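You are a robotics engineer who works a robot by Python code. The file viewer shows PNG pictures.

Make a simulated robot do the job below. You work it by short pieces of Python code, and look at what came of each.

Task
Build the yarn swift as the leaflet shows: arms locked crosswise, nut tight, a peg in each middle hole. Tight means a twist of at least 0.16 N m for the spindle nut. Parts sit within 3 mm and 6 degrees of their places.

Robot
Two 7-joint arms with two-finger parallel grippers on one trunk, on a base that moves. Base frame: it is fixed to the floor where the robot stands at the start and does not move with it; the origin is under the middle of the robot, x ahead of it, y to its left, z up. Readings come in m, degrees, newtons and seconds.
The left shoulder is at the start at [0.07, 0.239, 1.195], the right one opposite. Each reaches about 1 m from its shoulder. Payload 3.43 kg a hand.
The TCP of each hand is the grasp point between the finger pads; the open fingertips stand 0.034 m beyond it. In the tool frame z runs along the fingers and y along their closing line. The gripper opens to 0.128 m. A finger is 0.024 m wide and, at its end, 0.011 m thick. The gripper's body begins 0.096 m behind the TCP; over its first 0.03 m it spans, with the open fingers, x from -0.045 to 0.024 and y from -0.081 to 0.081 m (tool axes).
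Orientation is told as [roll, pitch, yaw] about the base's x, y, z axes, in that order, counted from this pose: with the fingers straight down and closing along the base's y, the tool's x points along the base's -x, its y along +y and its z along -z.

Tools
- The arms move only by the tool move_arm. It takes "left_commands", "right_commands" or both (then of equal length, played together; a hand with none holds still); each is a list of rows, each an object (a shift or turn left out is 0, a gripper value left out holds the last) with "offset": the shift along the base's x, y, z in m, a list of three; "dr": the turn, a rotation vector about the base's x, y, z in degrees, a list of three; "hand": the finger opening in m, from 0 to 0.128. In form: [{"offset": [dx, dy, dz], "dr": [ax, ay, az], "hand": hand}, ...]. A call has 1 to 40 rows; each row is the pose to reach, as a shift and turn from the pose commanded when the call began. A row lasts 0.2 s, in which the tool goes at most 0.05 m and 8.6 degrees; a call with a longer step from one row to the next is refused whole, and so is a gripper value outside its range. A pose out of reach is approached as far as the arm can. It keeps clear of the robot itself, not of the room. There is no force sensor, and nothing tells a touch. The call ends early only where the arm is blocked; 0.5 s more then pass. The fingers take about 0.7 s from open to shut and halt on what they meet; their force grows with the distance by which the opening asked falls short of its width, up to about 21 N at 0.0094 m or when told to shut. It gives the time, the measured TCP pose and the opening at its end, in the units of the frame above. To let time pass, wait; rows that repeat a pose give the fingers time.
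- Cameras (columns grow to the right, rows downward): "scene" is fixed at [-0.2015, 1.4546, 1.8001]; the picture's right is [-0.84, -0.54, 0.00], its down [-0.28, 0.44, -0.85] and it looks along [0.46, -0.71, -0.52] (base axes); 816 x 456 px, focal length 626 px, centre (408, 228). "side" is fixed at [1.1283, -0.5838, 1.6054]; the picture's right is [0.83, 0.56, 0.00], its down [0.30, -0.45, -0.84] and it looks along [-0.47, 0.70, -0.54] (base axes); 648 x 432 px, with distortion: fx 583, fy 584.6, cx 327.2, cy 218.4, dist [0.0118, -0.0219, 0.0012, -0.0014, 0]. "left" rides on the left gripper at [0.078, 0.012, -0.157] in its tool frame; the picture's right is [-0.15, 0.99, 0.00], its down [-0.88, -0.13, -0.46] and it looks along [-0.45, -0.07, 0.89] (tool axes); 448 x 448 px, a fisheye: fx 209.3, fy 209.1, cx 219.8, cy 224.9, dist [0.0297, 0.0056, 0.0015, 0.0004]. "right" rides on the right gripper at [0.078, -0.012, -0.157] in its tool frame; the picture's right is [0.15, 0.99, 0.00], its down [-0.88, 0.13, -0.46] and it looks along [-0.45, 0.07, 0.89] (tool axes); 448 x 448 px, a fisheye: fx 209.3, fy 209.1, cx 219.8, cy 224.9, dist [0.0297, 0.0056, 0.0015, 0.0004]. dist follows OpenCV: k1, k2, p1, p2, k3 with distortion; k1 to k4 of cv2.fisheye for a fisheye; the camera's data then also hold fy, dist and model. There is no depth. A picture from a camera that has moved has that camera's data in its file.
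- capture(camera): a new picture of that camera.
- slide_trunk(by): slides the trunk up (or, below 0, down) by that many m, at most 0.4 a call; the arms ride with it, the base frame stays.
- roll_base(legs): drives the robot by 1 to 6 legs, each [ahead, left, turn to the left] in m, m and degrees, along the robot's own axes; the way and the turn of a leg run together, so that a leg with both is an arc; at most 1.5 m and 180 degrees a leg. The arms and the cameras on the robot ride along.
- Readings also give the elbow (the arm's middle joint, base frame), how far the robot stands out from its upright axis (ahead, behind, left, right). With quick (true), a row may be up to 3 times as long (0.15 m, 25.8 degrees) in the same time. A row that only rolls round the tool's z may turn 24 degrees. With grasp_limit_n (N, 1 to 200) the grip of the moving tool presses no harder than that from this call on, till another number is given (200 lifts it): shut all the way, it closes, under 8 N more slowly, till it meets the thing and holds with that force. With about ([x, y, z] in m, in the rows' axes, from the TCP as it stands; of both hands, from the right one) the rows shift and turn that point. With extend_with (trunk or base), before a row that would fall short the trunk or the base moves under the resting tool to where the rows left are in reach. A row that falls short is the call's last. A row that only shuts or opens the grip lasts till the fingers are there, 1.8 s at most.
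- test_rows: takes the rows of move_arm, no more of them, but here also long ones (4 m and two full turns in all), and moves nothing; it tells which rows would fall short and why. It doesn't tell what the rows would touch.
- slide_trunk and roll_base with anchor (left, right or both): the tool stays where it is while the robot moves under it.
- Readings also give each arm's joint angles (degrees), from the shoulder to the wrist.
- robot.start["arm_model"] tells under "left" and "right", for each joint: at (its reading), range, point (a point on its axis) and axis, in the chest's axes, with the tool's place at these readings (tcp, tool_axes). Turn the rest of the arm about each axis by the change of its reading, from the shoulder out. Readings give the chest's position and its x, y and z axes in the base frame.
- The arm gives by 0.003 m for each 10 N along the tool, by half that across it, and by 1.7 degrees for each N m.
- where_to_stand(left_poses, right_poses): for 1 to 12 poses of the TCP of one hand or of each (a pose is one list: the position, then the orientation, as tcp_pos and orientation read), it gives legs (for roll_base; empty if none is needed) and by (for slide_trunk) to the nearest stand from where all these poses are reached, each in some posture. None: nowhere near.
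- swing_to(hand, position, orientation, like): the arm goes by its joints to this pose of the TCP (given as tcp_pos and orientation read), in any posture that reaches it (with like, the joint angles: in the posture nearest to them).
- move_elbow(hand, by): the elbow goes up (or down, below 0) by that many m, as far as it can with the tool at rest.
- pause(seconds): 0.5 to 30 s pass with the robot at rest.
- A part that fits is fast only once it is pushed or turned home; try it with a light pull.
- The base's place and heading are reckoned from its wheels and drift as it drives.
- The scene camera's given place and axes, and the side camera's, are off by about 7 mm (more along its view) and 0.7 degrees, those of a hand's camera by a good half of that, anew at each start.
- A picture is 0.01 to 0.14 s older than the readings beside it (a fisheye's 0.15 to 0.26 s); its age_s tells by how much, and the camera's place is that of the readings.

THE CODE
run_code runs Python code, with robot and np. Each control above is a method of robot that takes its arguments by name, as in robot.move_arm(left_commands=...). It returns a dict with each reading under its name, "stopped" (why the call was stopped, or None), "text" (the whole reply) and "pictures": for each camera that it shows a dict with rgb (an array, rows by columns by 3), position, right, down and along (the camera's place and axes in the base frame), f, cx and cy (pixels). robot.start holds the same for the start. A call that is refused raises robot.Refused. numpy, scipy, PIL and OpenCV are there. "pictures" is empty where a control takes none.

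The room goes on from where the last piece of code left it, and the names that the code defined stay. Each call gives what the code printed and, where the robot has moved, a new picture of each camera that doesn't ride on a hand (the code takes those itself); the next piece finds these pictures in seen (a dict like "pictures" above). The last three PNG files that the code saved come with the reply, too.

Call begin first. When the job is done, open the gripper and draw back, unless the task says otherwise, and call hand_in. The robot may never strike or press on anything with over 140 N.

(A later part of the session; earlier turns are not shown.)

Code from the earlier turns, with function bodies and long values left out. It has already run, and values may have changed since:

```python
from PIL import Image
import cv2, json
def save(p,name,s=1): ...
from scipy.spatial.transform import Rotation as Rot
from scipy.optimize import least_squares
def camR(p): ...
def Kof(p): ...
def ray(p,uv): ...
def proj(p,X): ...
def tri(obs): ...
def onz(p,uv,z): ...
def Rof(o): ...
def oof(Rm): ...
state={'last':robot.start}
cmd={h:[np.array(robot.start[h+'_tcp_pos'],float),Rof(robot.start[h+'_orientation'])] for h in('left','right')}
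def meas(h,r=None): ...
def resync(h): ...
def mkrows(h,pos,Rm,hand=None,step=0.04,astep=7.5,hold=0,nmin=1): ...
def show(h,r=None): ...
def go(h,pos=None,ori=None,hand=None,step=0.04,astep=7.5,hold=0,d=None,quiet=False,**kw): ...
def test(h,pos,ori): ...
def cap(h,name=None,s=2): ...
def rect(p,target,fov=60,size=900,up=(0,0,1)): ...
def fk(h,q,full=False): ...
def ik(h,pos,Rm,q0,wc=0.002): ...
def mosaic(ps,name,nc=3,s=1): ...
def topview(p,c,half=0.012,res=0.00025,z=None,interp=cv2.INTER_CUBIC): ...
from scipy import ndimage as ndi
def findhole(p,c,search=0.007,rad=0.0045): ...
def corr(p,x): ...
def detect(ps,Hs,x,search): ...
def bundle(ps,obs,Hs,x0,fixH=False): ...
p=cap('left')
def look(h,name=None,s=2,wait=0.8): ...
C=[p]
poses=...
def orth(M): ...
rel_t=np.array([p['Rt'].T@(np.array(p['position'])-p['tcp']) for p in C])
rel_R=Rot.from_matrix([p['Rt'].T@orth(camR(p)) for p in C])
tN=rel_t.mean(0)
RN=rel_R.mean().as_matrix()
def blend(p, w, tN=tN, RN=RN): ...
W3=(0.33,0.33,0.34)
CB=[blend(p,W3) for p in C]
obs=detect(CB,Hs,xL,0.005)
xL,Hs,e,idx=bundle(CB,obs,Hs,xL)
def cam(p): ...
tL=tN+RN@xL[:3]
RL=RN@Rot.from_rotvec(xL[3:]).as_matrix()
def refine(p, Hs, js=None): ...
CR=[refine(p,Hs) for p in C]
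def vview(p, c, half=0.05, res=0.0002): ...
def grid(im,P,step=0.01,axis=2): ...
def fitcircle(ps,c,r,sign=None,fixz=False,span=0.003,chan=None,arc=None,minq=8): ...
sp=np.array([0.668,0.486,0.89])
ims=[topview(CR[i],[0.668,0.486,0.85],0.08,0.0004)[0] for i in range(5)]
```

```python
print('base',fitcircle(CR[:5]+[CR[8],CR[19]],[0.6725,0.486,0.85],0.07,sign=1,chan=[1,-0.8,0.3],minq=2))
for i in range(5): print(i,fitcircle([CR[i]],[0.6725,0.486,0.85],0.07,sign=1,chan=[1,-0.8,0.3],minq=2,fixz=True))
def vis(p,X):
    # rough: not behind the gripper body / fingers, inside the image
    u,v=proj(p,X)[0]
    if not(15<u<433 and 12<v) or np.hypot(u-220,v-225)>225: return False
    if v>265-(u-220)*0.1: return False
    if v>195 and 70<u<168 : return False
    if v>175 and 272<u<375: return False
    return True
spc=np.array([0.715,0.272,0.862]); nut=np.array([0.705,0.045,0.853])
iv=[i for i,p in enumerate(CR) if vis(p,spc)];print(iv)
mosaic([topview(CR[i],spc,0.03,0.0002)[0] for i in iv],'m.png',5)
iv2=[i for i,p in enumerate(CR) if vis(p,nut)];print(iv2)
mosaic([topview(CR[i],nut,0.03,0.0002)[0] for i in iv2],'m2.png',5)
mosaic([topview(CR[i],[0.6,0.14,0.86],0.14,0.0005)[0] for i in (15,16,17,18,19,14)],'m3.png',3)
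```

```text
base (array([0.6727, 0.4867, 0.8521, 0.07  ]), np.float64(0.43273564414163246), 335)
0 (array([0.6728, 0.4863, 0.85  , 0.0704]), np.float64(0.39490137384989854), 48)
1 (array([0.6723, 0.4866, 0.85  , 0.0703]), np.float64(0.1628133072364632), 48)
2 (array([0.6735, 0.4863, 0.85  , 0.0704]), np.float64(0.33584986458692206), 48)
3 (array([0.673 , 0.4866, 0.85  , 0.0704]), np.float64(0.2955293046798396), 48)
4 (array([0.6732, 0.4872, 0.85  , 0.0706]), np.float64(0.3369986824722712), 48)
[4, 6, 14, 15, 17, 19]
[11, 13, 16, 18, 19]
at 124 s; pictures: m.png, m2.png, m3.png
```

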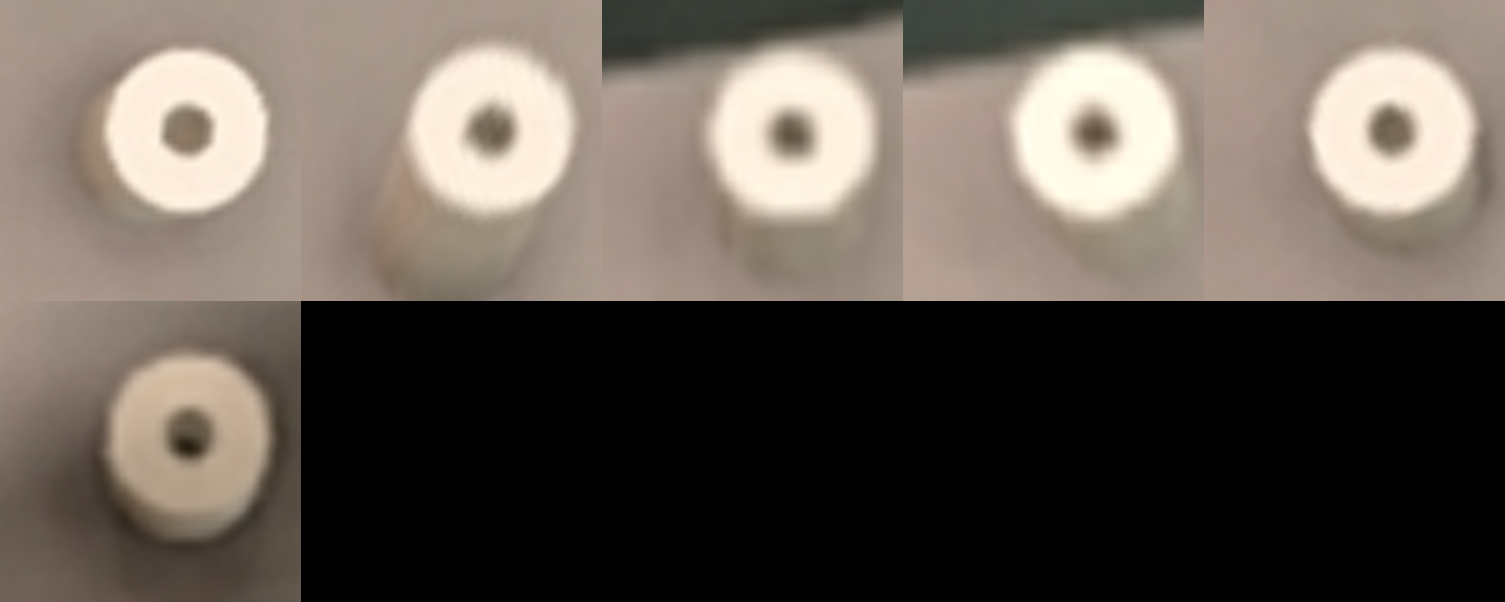

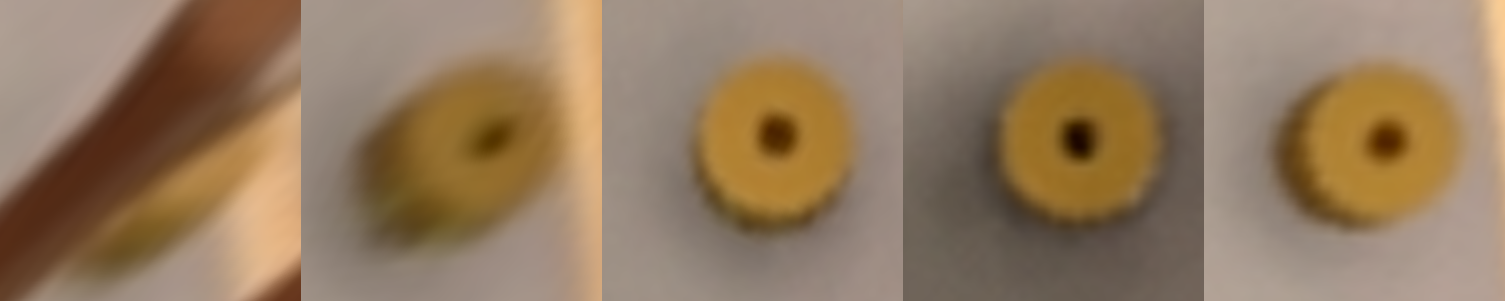

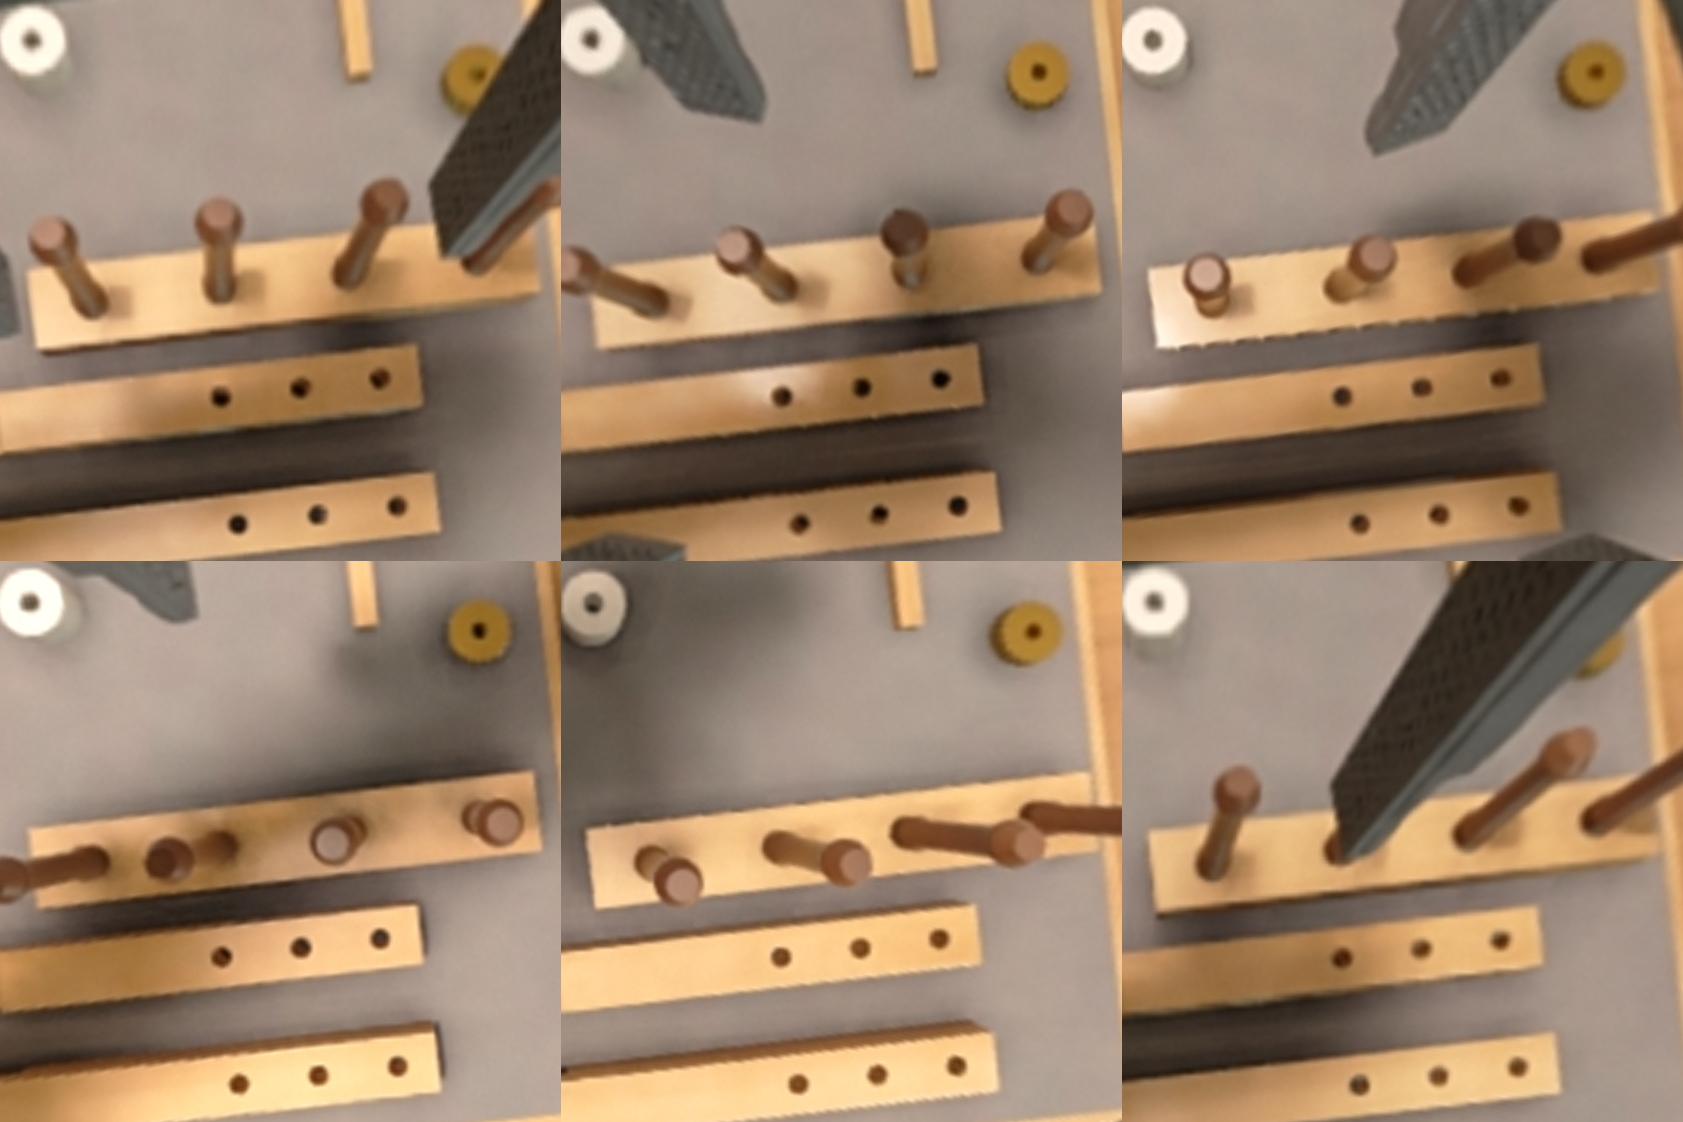

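```python
v,_,_=out=fitcircle([CR[i] for i in iv],[0.719,0.2645,0.862],0.016,sign=-1);print('spacer',out)
print('spacer hole',fitcircle([CR[i] for i in iv],v[:3],0.005,sign=1,span=0.002))
print('nut',fitcircle([CR[i] for i in (16,18,19)],[0.7075,0.040,0.853],0.0155,sign=-1,chan=[0.7,0.3,-0.6],minq=4))
print('nut hole',fitcircle([CR[i] for i in (16,18,19)],[0.7075,0.040,0.853],0.004,sign=1,span=0.002))
def toolcam(p):
    q=dict(p); q['position']=tL; q['right'],q['down'],q['along']=RL.T; return q
ims=[]
F=[]
for op in (0.10,0.04,0.0):
    go('left',hand=op,quiet=True); p=look('left'); F.append(p); o=p['open']; print(o)
    q=toolcam(p); im=cv2.resize(np.asarray(p['rgb']),None,fx=5,fy=5,interpolation=cv2.INTER_CUBIC)
    im=np.clip(255*(im/255.)**0.6,0,255).astype(np.uint8)
    for s in(-1,1):
        for X in([0.012,s*o/2,0.034],[-0.012,s*o/2,0.034],[0.012,s*(o/2+0.011),0.034],[0.012,s*o/2,0],[-0.012,s*o/2,0]):
            u=(proj(q,X)[0]+0.5)*5-0.5; cv2.circle(im,tuple(int(round(a)) for a in u),3,(255,0,0),-1)
    ims.append(im[850:1350,550:1750])
mosaic(ims,'m.png',1)
```

```text
spacer (array([0.7188, 0.2642, 0.862 , 0.0163]), np.float64(0.3085624549907431), 288)
spacer hole (array([0.7187, 0.2643, 0.862 , 0.0047]), np.float64(0.35670757873375314), 288)
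nut (array([0.7067, 0.0401, 0.8538, 0.0152]), np.float64(0.5453832209103628), 144)
nut hole (array([0.7065, 0.0403, 0.8552, 0.0038]), np.float64(0.2687370837698463), 144)
0.1002
0.0395
0.0
at 128 s; pictures: scene, side, m.png
```

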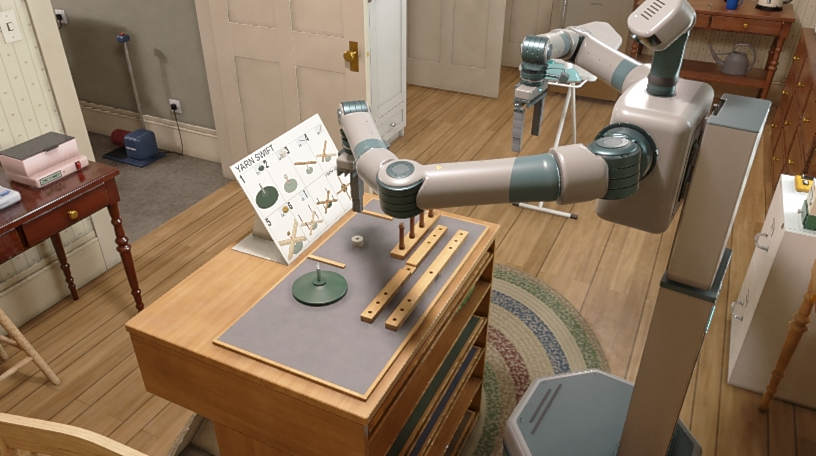

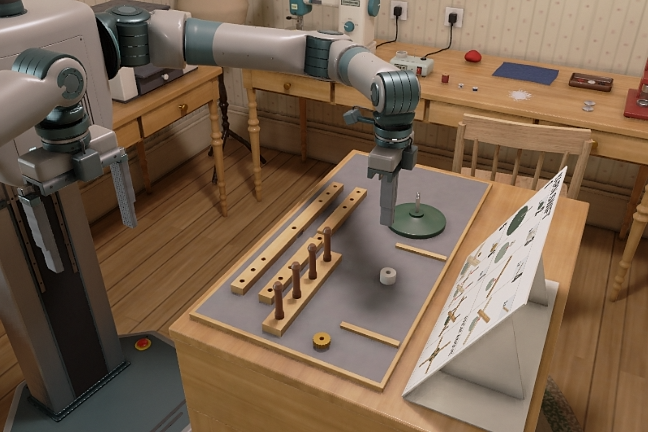

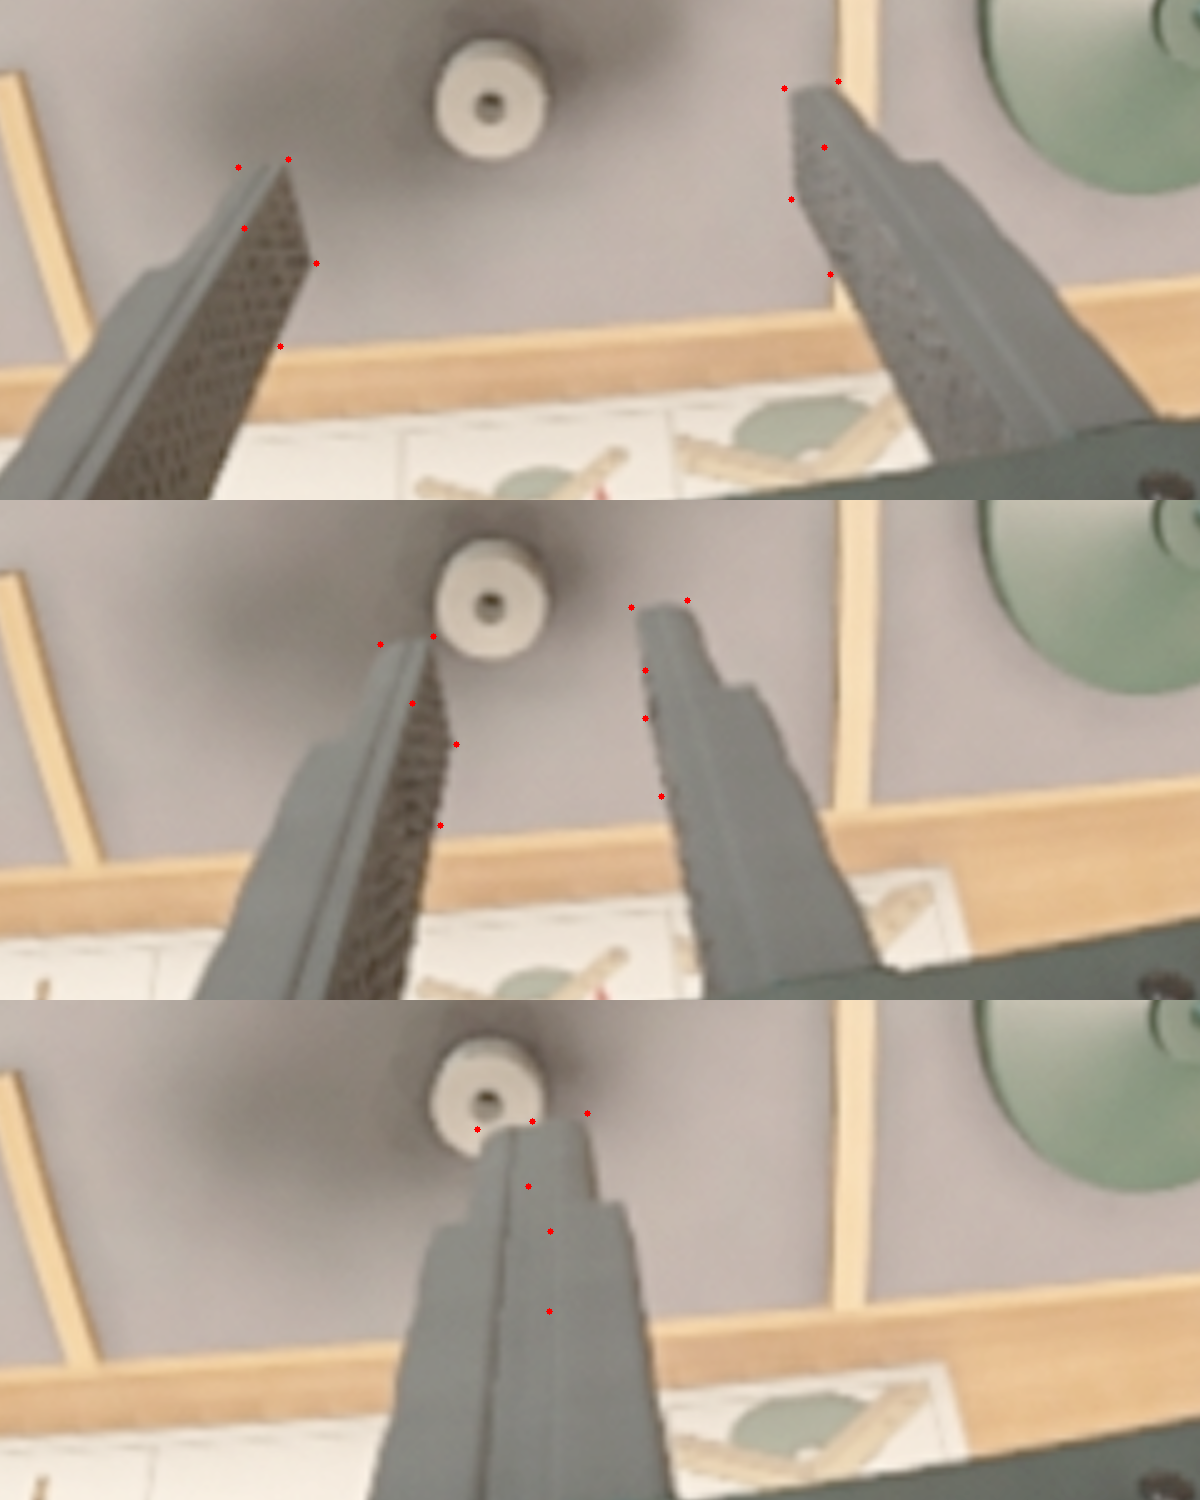

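```python
def toolpose(q):
    Rt=camR(q)@RL.T; return np.array(q['position'])-Rt@tL,Rt
SPC=np.array([0.7188,0.2642,0.862]); SP=np.array([0.6728,0.4866]); MAT=0.8405
go('left',[SPC[0],SPC[1],0.92],[0,0,7],hand=0.06,step=0.03)
p=look('left','l.png');q=cam(p)
v,er,n=fitcircle([q],SPC,0.016,sign=-1,fixz=True);print(v,er,n, toolpose(q)[0])
```

```text
left t 129.5 pos [0.72, 0.2643, 0.9181] ori [0.0, -0.1, 7.0] open 0.06 err mm [ 1.2  0.1 -1.9] stopped None
[0.7194 0.2647 0.862  0.0161] 0.14503345440707893 48 [0.7192 0.2638 0.9184]
at 130 s; pictures: scene, side, l.png
```

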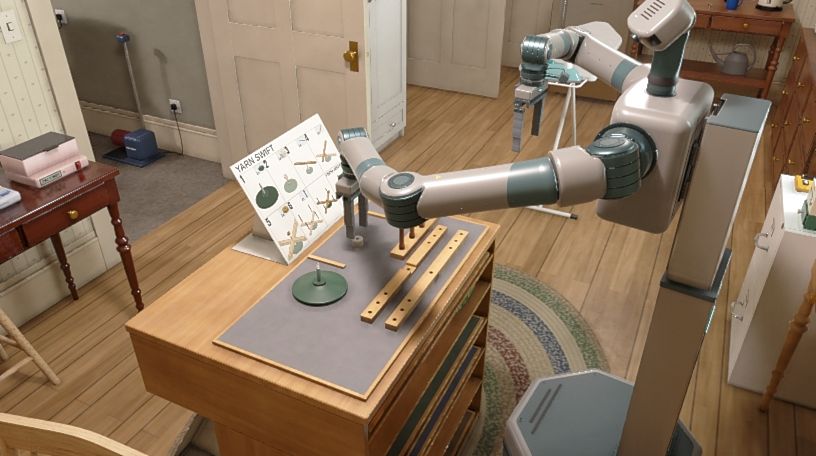

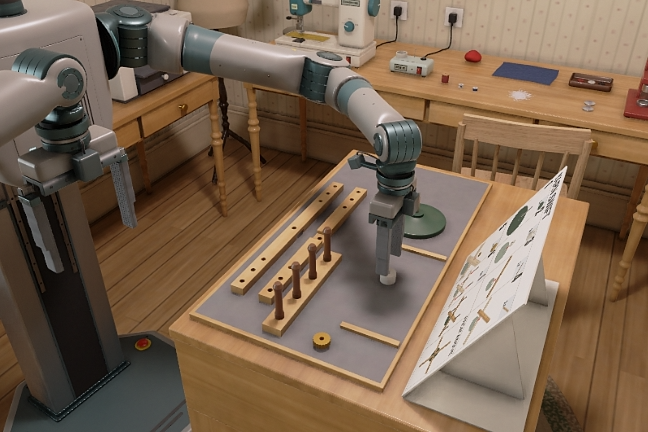

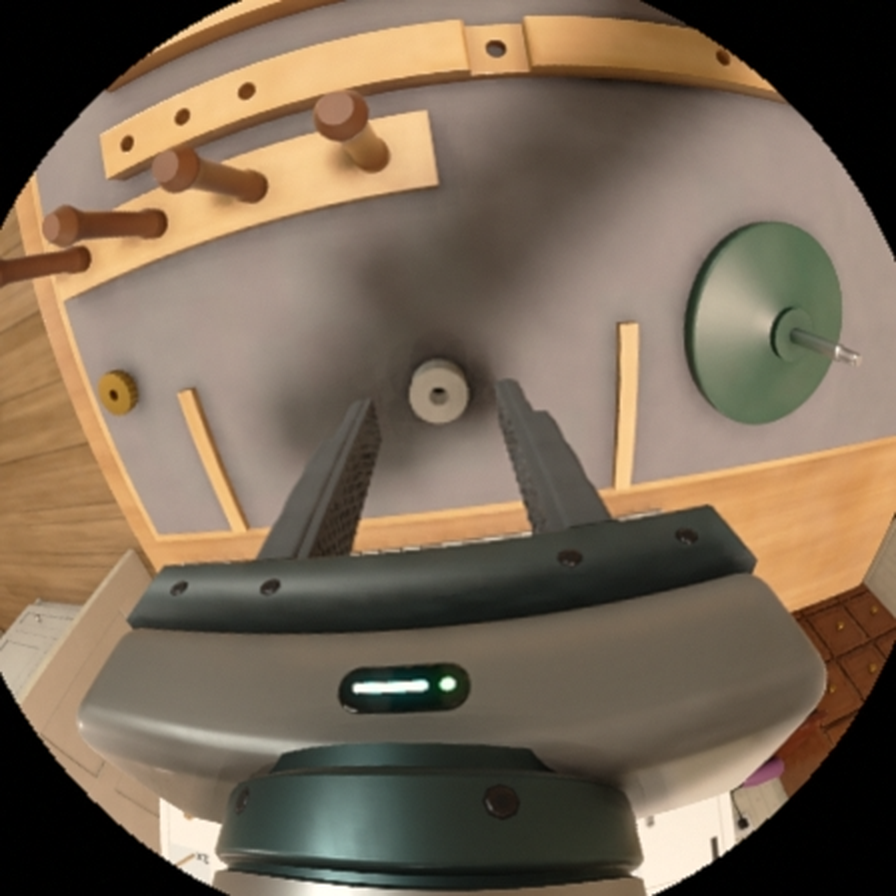

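```python
sp_view=q
go('left',[SPC[0]+0.0002,SPC[1]+0.0005,0.880],step=0.015)
p=look('left');q=cam(p); P,Rt=toolpose(q)
v,er,n=fitcircle([q],SPC,0.016,sign=-1,fixz=True);print(v,er,n,P, Rt.T@(v[:3]-P))
go('left',hand=0.0)
p=look('left');q=cam(p); P,Rt=toolpose(q); print(p['open'])
v,er,n=fitcircle([q],SPC,0.005,sign=1,fixz=True,span=0.002);print(v,er,n,P); hs=Rt.T@(v[:3]-P);print(hs)
go('left',d=[0,0,0.10],step=0.02)
p=look('left','l.png');q=cam(p); P,Rt=toolpose(q); print(p['open'])
v,er,n=fitcircle([q],P+Rt@hs,0.005,sign=1,fixz=True,span=0.002);print(v,er,n,P); print(Rt.T@(v[:3]-P))
Image.fromarray(topview(q,P+Rt@hs,0.03,0.0001)[0]).save('m.png')
```

```text
left t 131.4 pos [0.7183, 0.265, 0.8784] ori [0.1, 0.1, 7.0] open 0.06 err mm [-0.7  0.3 -1.6] stopped None
[0.7187 0.2646 0.862  0.0161] 0.1508308789711834 48 [0.7185 0.2651 0.8796] [-0.0002 -0.0005  0.0176]
left t 132.8 pos [0.7181, 0.2654, 0.8786] ori [0.1, 0.1, 7.0] open 0.0305 err mm [-0.9  0.7 -1.4] stopped None
0.0305
[0.7187 0.2653 0.862  0.0052] 0.121504401923198 14 [0.7186 0.265  0.8795]
[-0.0001  0.0002  0.0175]
left t 135.2 pos [0.718, 0.2654, 0.9795] ori [0.2, 0.1, 7.0] open 0.0305 err mm [-1.   0.7 -0.5] stopped None
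0.0305
[0.7187 0.2652 0.9618 0.0049] 0.20857629778717712 48 [0.7183 0.2651 0.9793]
[-0.0005  0.      0.0175]
at 136 s; pictures: scene, side, l.png, m.png
```

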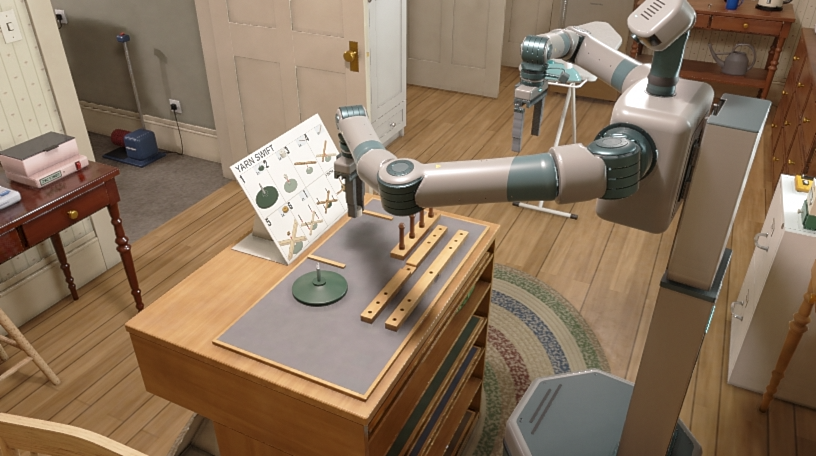

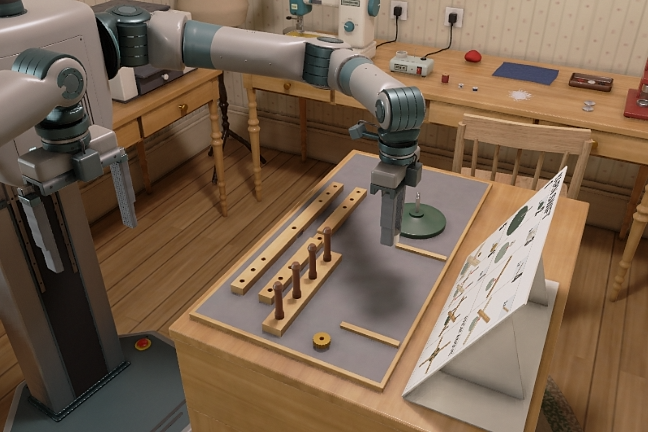

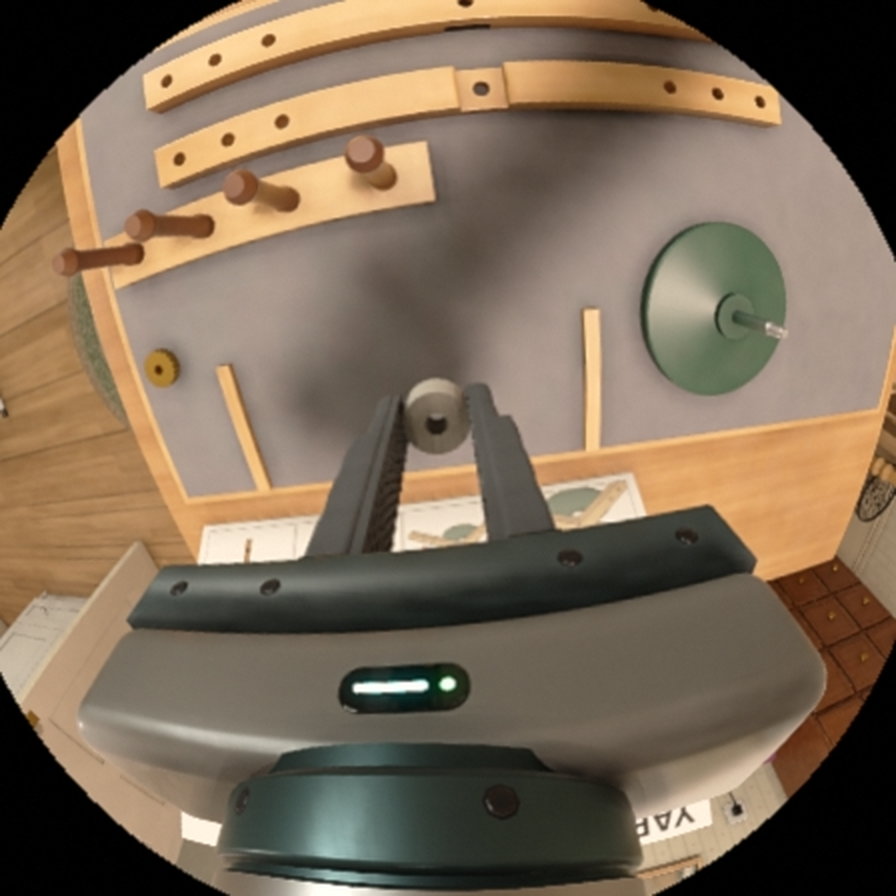

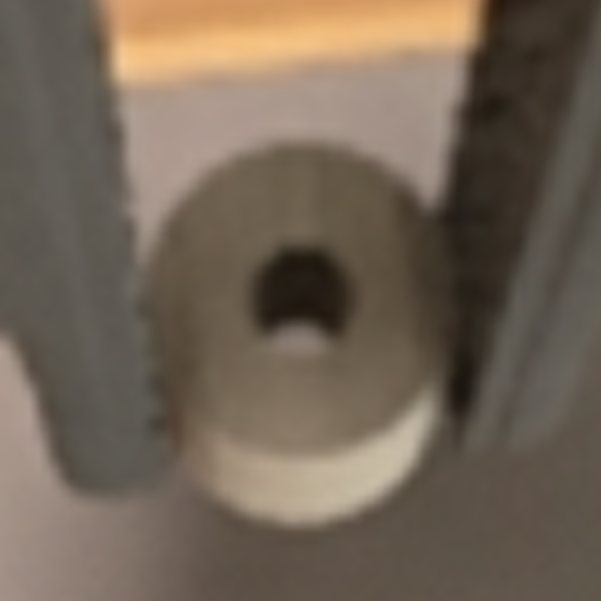

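```python
hs=np.array([-0.0002,0,0.0175])
mosaic([grid(*vview(qq,[SP[0],SP[1],0.895],0.045,0.00018)) for qq in (sp_view,q,CR[5],CR[8],CR[19],CR[11])],'m2.png',3)
go('left',[SP[0],SP[1],0.982],step=0.03)
def fitbase(q):
    return fitcircle([q],[SP[0],SP[1],0.852],0.07,sign=1,chan=[1,-0.8,0.3],minq=2,fixz=True,arc=(-1.1,0.6))
go('left',[SP[0],SP[1],0.976],step=0.03)
p=look('left','l.png');q=cam(p); P,Rt=toolpose(q)
b=fitbase(q);print(b,P+Rt@(hs+[0,0,0.0215]))
```

```text
left t 138.8 pos [0.6728, 0.4858, 0.9802] ori [0.1, 0.1, 7.0] open 0.0292 err mm [ 0.  -0.8 -1.8] stopped None
left t 139.5 pos [0.6734, 0.4856, 0.976] ori [0.1, 0.1, 7.0] open 0.0292 err mm [ 0.6 -1.   0. ] stopped None
(array([0.6724, 0.4865, 0.852 , 0.0699]), np.float64(0.3214840386585177), 34) [0.6734 0.486  0.9372]
at 140 s; pictures: scene, side, m2.png, l.png
```

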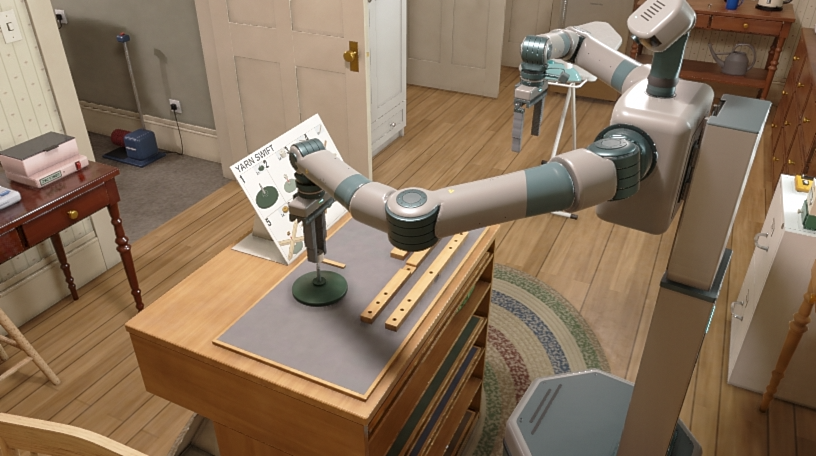

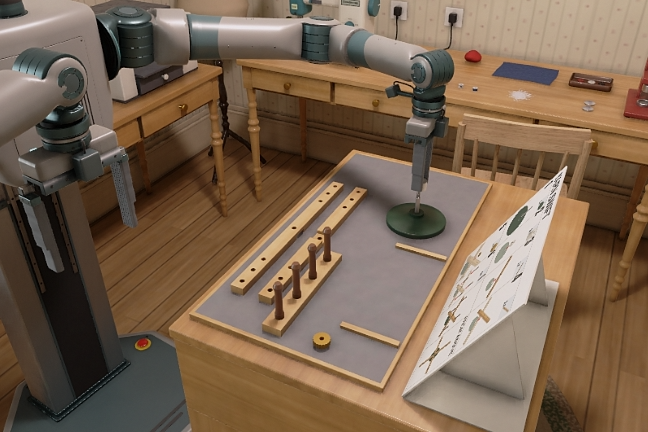

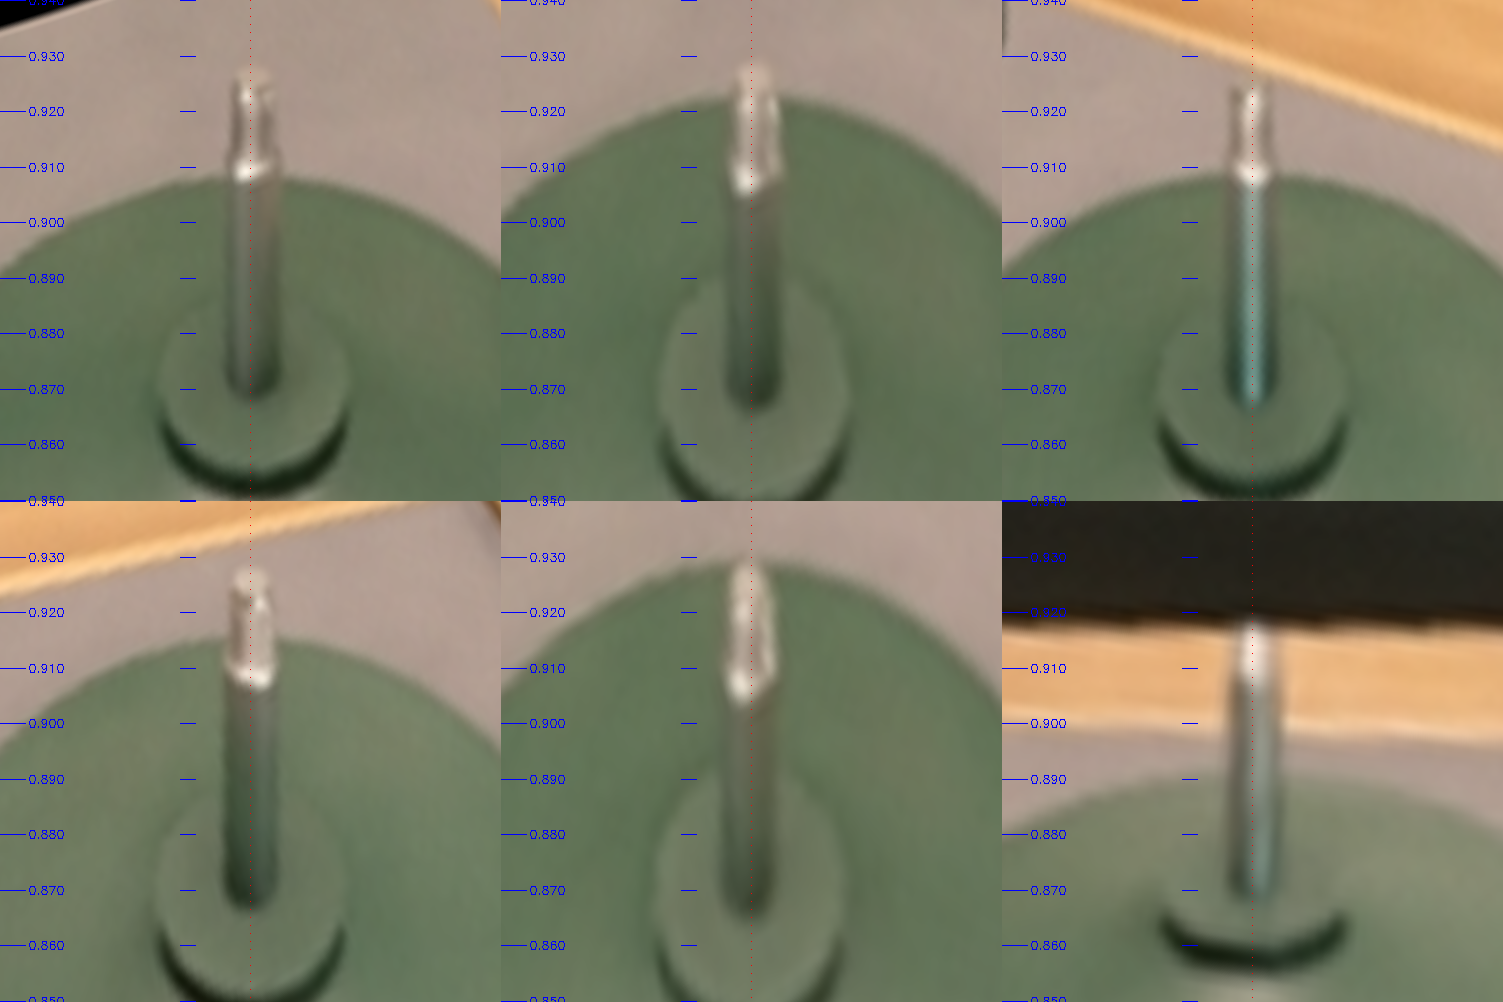

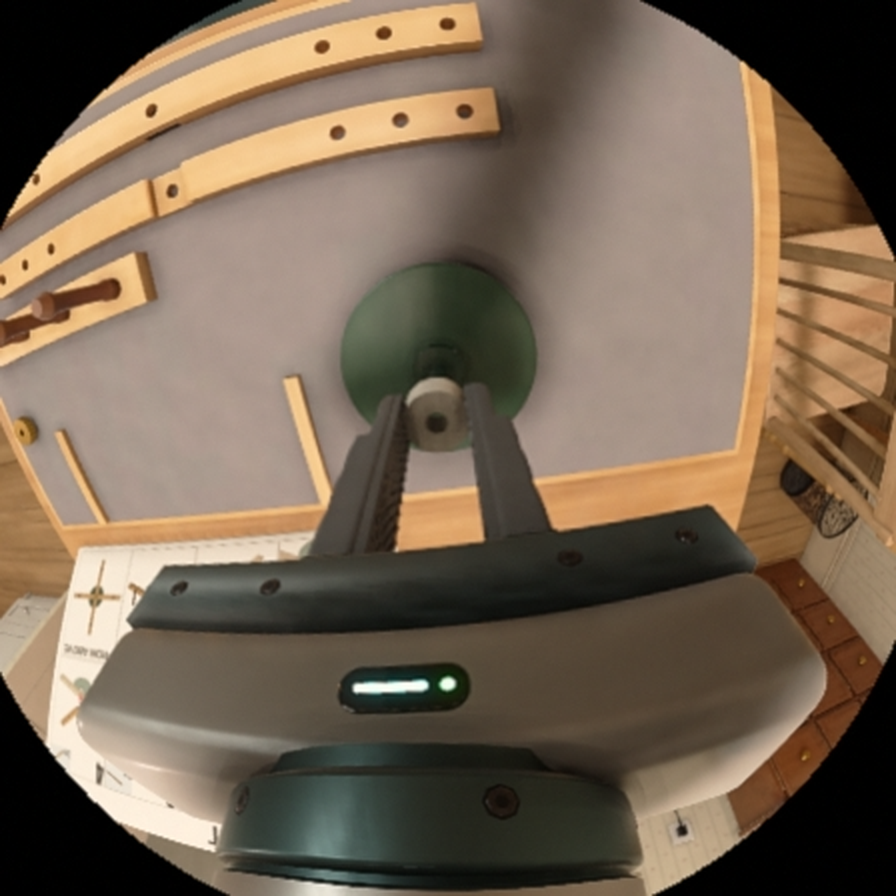

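```python
def held_hole(q,h,r=0.005):
    P,Rt=toolpose(q)
    v,er,n=fitcircle([q],P+Rt@h,r,sign=1,fixz=True,span=0.002,minq=3)
    return Rt.T@(v[:3]-P),v[3],er,n
def align(h,dz,n=3,tol=0.0004,fit=None):
    fit=fit or fitbase
    for k in range(n):
        p=look('left');q=cam(p); P,Rt=toolpose(q)
        b=fit(q); X=P+Rt@(h+[0,0,dz]); d=b[0][:2]-X[:2]
        print('target',b[0],round(b[1],2),b[2],'held',X,'d mm',d*1000)
        if np.linalg.norm(d)<tol or k==n-1: break
        go('left',d=[d[0],d[1],0],quiet=True)
    return q,d
go('left',d=[-0.001,0.0005,-0.007],step=0.005)
q,d=align(hs,0.0215)
print(held_hole(q,hs))
```

```text
left t 141.2 pos [0.6712, 0.4867, 0.969] ori [0.1, 0.1, 7.0] open 0.0292 err mm [-0.6 -0.4  0. ] stopped None
target [0.6721 0.4864 0.852  0.0699] 0.18 34 held [0.6716 0.4867 0.9299] d mm [ 0.4455 -0.3221]
target [0.6722 0.4864 0.852  0.0699] 0.28 34 held [0.6718 0.4867 0.9299] d mm [ 0.4014 -0.2592]
target [0.673  0.4868 0.852  0.0698] 0.17 34 held [0.6731 0.4863 0.9301] d mm [-0.1423  0.4088]
(array([0.0005, 0.0005, 0.0175]), np.float64(0.005069577521297843), np.float64(0.19790824547551372), 48)
at 144 s; pictures: scene, side
```

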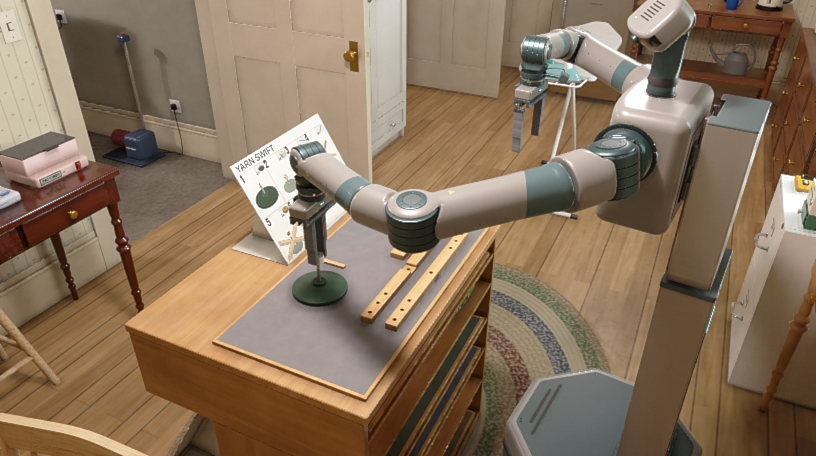

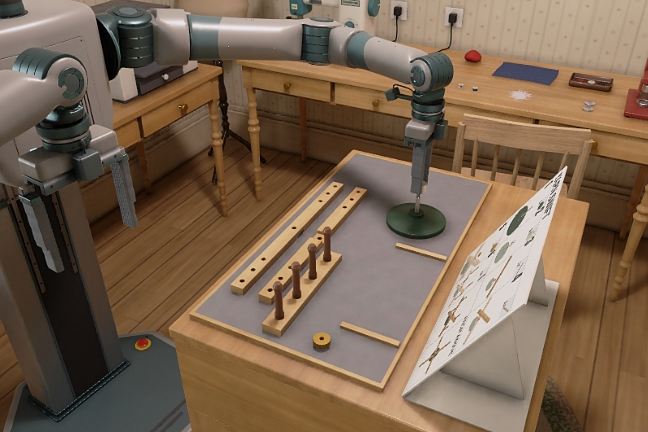

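```python
def crop(p,c=(220,205),hw=45,s=5):
    im=np.asarray(p['rgb'])[c[1]-hw:c[1]+hw,c[0]-hw:c[0]+hw]
    im=cv2.resize(im,None,fx=s,fy=s,interpolation=cv2.INTER_CUBIC)
    return np.clip(255*(im/255.)**0.7,0,255).astype(np.uint8)
ims=[crop(q)]
for z in(0.961,0.955):
    c=cmd['left'][0]; go('left',[c[0],c[1],z],step=0.002)
    p=look('left');q=cam(p);ims.append(crop(q)); print(toolpose(q)[0],held_hole(q,hs),fitbase(q)[0])
mosaic(ims,'m.png',3)
```

```text
left t 146.0 pos [0.6718, 0.4869, 0.9606] ori [0.1, 0.1, 7.0] open 0.0292 err mm [-0.8  0.4 -0.4] stopped None
[0.6718 0.4864 0.9612] (array([0.0005, 0.0004, 0.0175]), np.float64(0.005024006191582696), np.float64(0.20054017142060765), 48) [0.6723 0.4866 0.852  0.0698]
left t 147.9 pos [0.673, 0.486, 0.9565] ori [0.1, 0.1, 7.0] open 0.0292 err mm [ 0.4 -0.5  1.5] stopped None
[0.6726 0.4858 0.9558] (array([0.0006, 0.0004, 0.0175]), np.float64(0.005082256665588806), np.float64(0.16632191580521777), 48) [0.673  0.4861 0.852  0.0699]
at 149 s; pictures: scene, side, m.png
```

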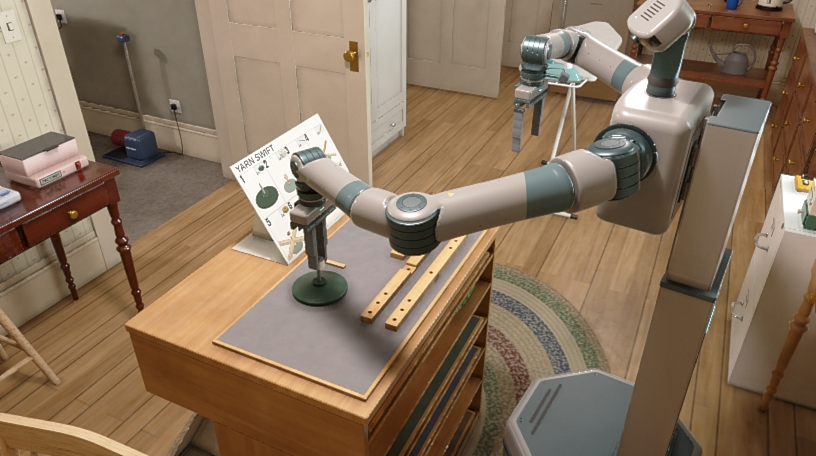

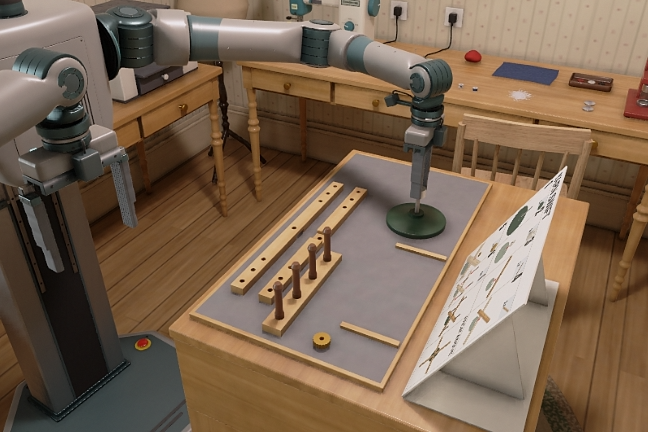

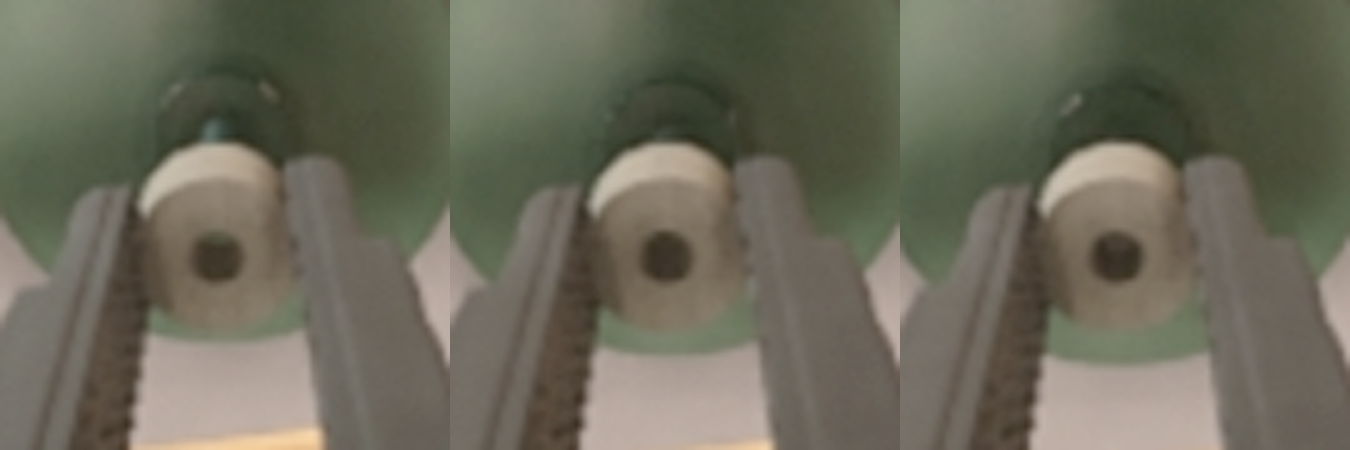

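```python
ims=[]
go('left',d=[0,0.0002,0],quiet=True)
for z in(0.946,0.938,0.922):
    c=cmd['left'][0]; go('left',[c[0],c[1],z],step=0.002)
    p=look('left');q=cam(p);ims.append(crop(q)); P=toolpose(q)[0]; print(P,held_hole(q,hs),fitbase(q)[0])
    if P[2]-z>0.002: print('resisted'); break
mosaic(ims,'m.png',3)
```

```text
left t 150.4 pos [0.6738, 0.4858, 0.9463] ori [0.1, 0.1, 7.0] open 0.0292 err mm [ 1.2 -0.9  0.3] stopped None
[0.6725 0.486  0.946 ] (array([0.0006, 0.0004, 0.0175]), np.float64(0.005224982858745573), np.float64(0.1385506534198953), 48) [0.6729 0.4864 0.852  0.0699]
left t 152.5 pos [0.672, 0.4852, 0.9377] ori [0.1, 0.1, 7.0] open 0.0292 err mm [-0.6 -1.5 -0.3] stopped None
[0.6719 0.4857 0.9376] (array([-0.0001,  0.0002,  0.0175]), np.float64(0.006050738680172068), np.float64(0.22056690508180046), 39) [0.6721 0.486  0.852  0.0696]
left t 155.2 pos [0.6723, 0.487, 0.922] ori [0.1, 0.1, 7.0] open 0.0292 err mm [-0.3  0.3  0. ] stopped None
[0.6725 0.4867 0.9223] (array([-0.0015,  0.0002,  0.0175]), np.float64(0.001295105139934217), np.float64(0.16762506620454318), 40) [0.6724 0.4869 0.852  0.0699]
at 156 s; pictures: scene, side, m.png
```

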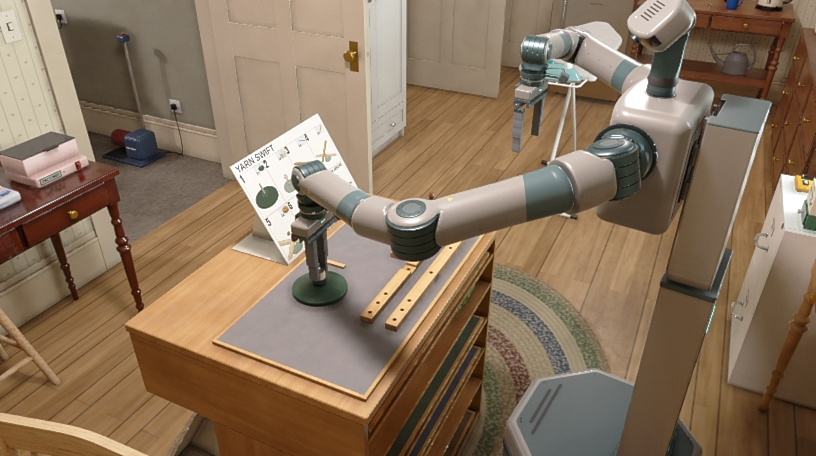

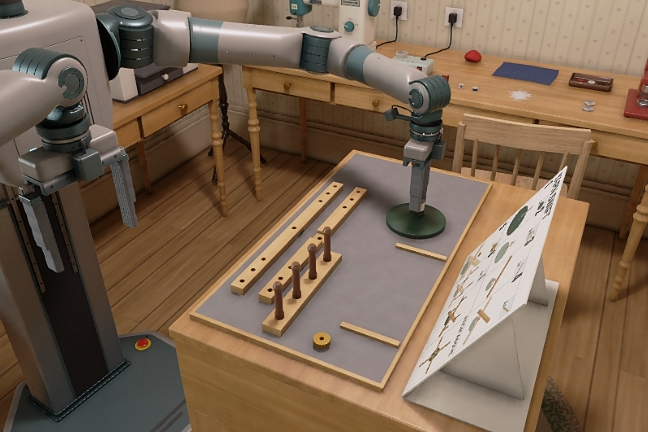

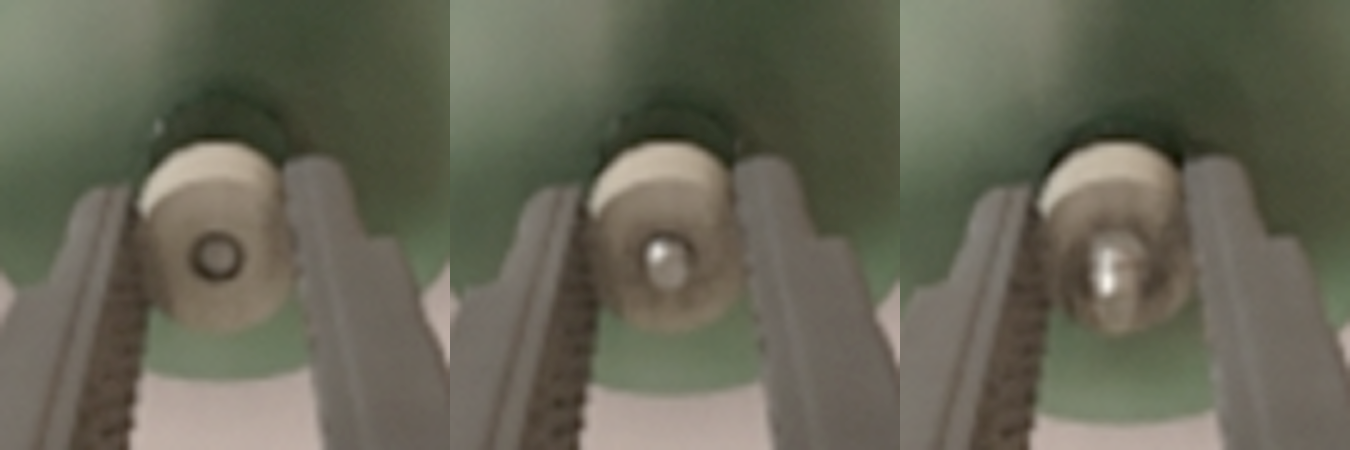

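```python
ims=[]
for z in(0.912,0.908,0.906):
    c=cmd['left'][0]; go('left',[c[0],c[1],z],step=0.002)
    p=look('left');q=cam(p);ims.append(crop(q)); P=toolpose(q)[0]; print(P,p['tcp'],fitbase(q)[0])
c=cmd['left'][0]; go('left',[c[0],c[1],0.909],step=0.002)
go('left',hand=0.06)
go('left',[c[0],c[1],0.99],step=0.02)
go('left',[0.56,0.40,0.99],[0,0,7])
p=look('left','l.png');q=cam(p)
ims.append(grid(*vview(q,[SP[0],SP[1],0.895],0.045,0.0002))[:450,:450])
mosaic(ims,'m.png',2)
```

```text
left t 157.5 pos [0.6729, 0.4865, 0.9131] ori [0.1, 0.1, 7.0] open 0.0292 err mm [ 0.3 -0.2  1.1] stopped None
[0.6724 0.4869 0.9127] [0.6729 0.4865 0.9131] [0.6725 0.4873 0.852  0.0699]
left t 159.0 pos [0.6725, 0.4852, 0.9109] ori [0.1, 0.0, 7.0] open 0.0292 err mm [-0.1 -1.5  2.9] stopped None
[0.6724 0.4856 0.9104] [0.6725 0.4852 0.9109] [0.6722 0.4859 0.852  0.0697]
left t 160.4 pos [0.6725, 0.4851, 0.9109] ori [0.0, -0.1, 7.1] open 0.0292 err mm [-0.1 -1.6  4.9] stopped None
[0.6724 0.4855 0.9097] [0.6725 0.4851 0.9109] [0.6719 0.4858 0.852  0.0695]
left t 161.8 pos [0.6725, 0.4851, 0.9109] ori [0.0, 0.0, 7.1] open 0.0292 err mm [-0.1 -1.6  1.9] stopped None
left t 162.4 pos [0.6725, 0.4863, 0.9089] ori [0.0, 0.2, 6.9] open 0.06 err mm [-0.1 -0.4 -0.1] stopped None
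left t 164.0 pos [0.6729, 0.486, 0.9896] ori [0.0, 0.2, 7.0] open 0.06 err mm [ 0.3 -0.7 -0.4] stopped None
left t 165.4 pos [0.5597, 0.3992, 0.9888] ori [0.0, -0.1, 7.0] open 0.06 err mm [-0.3 -0.8 -1.2] stopped None
at 166 s; pictures: scene, side, l.png, m.png
```

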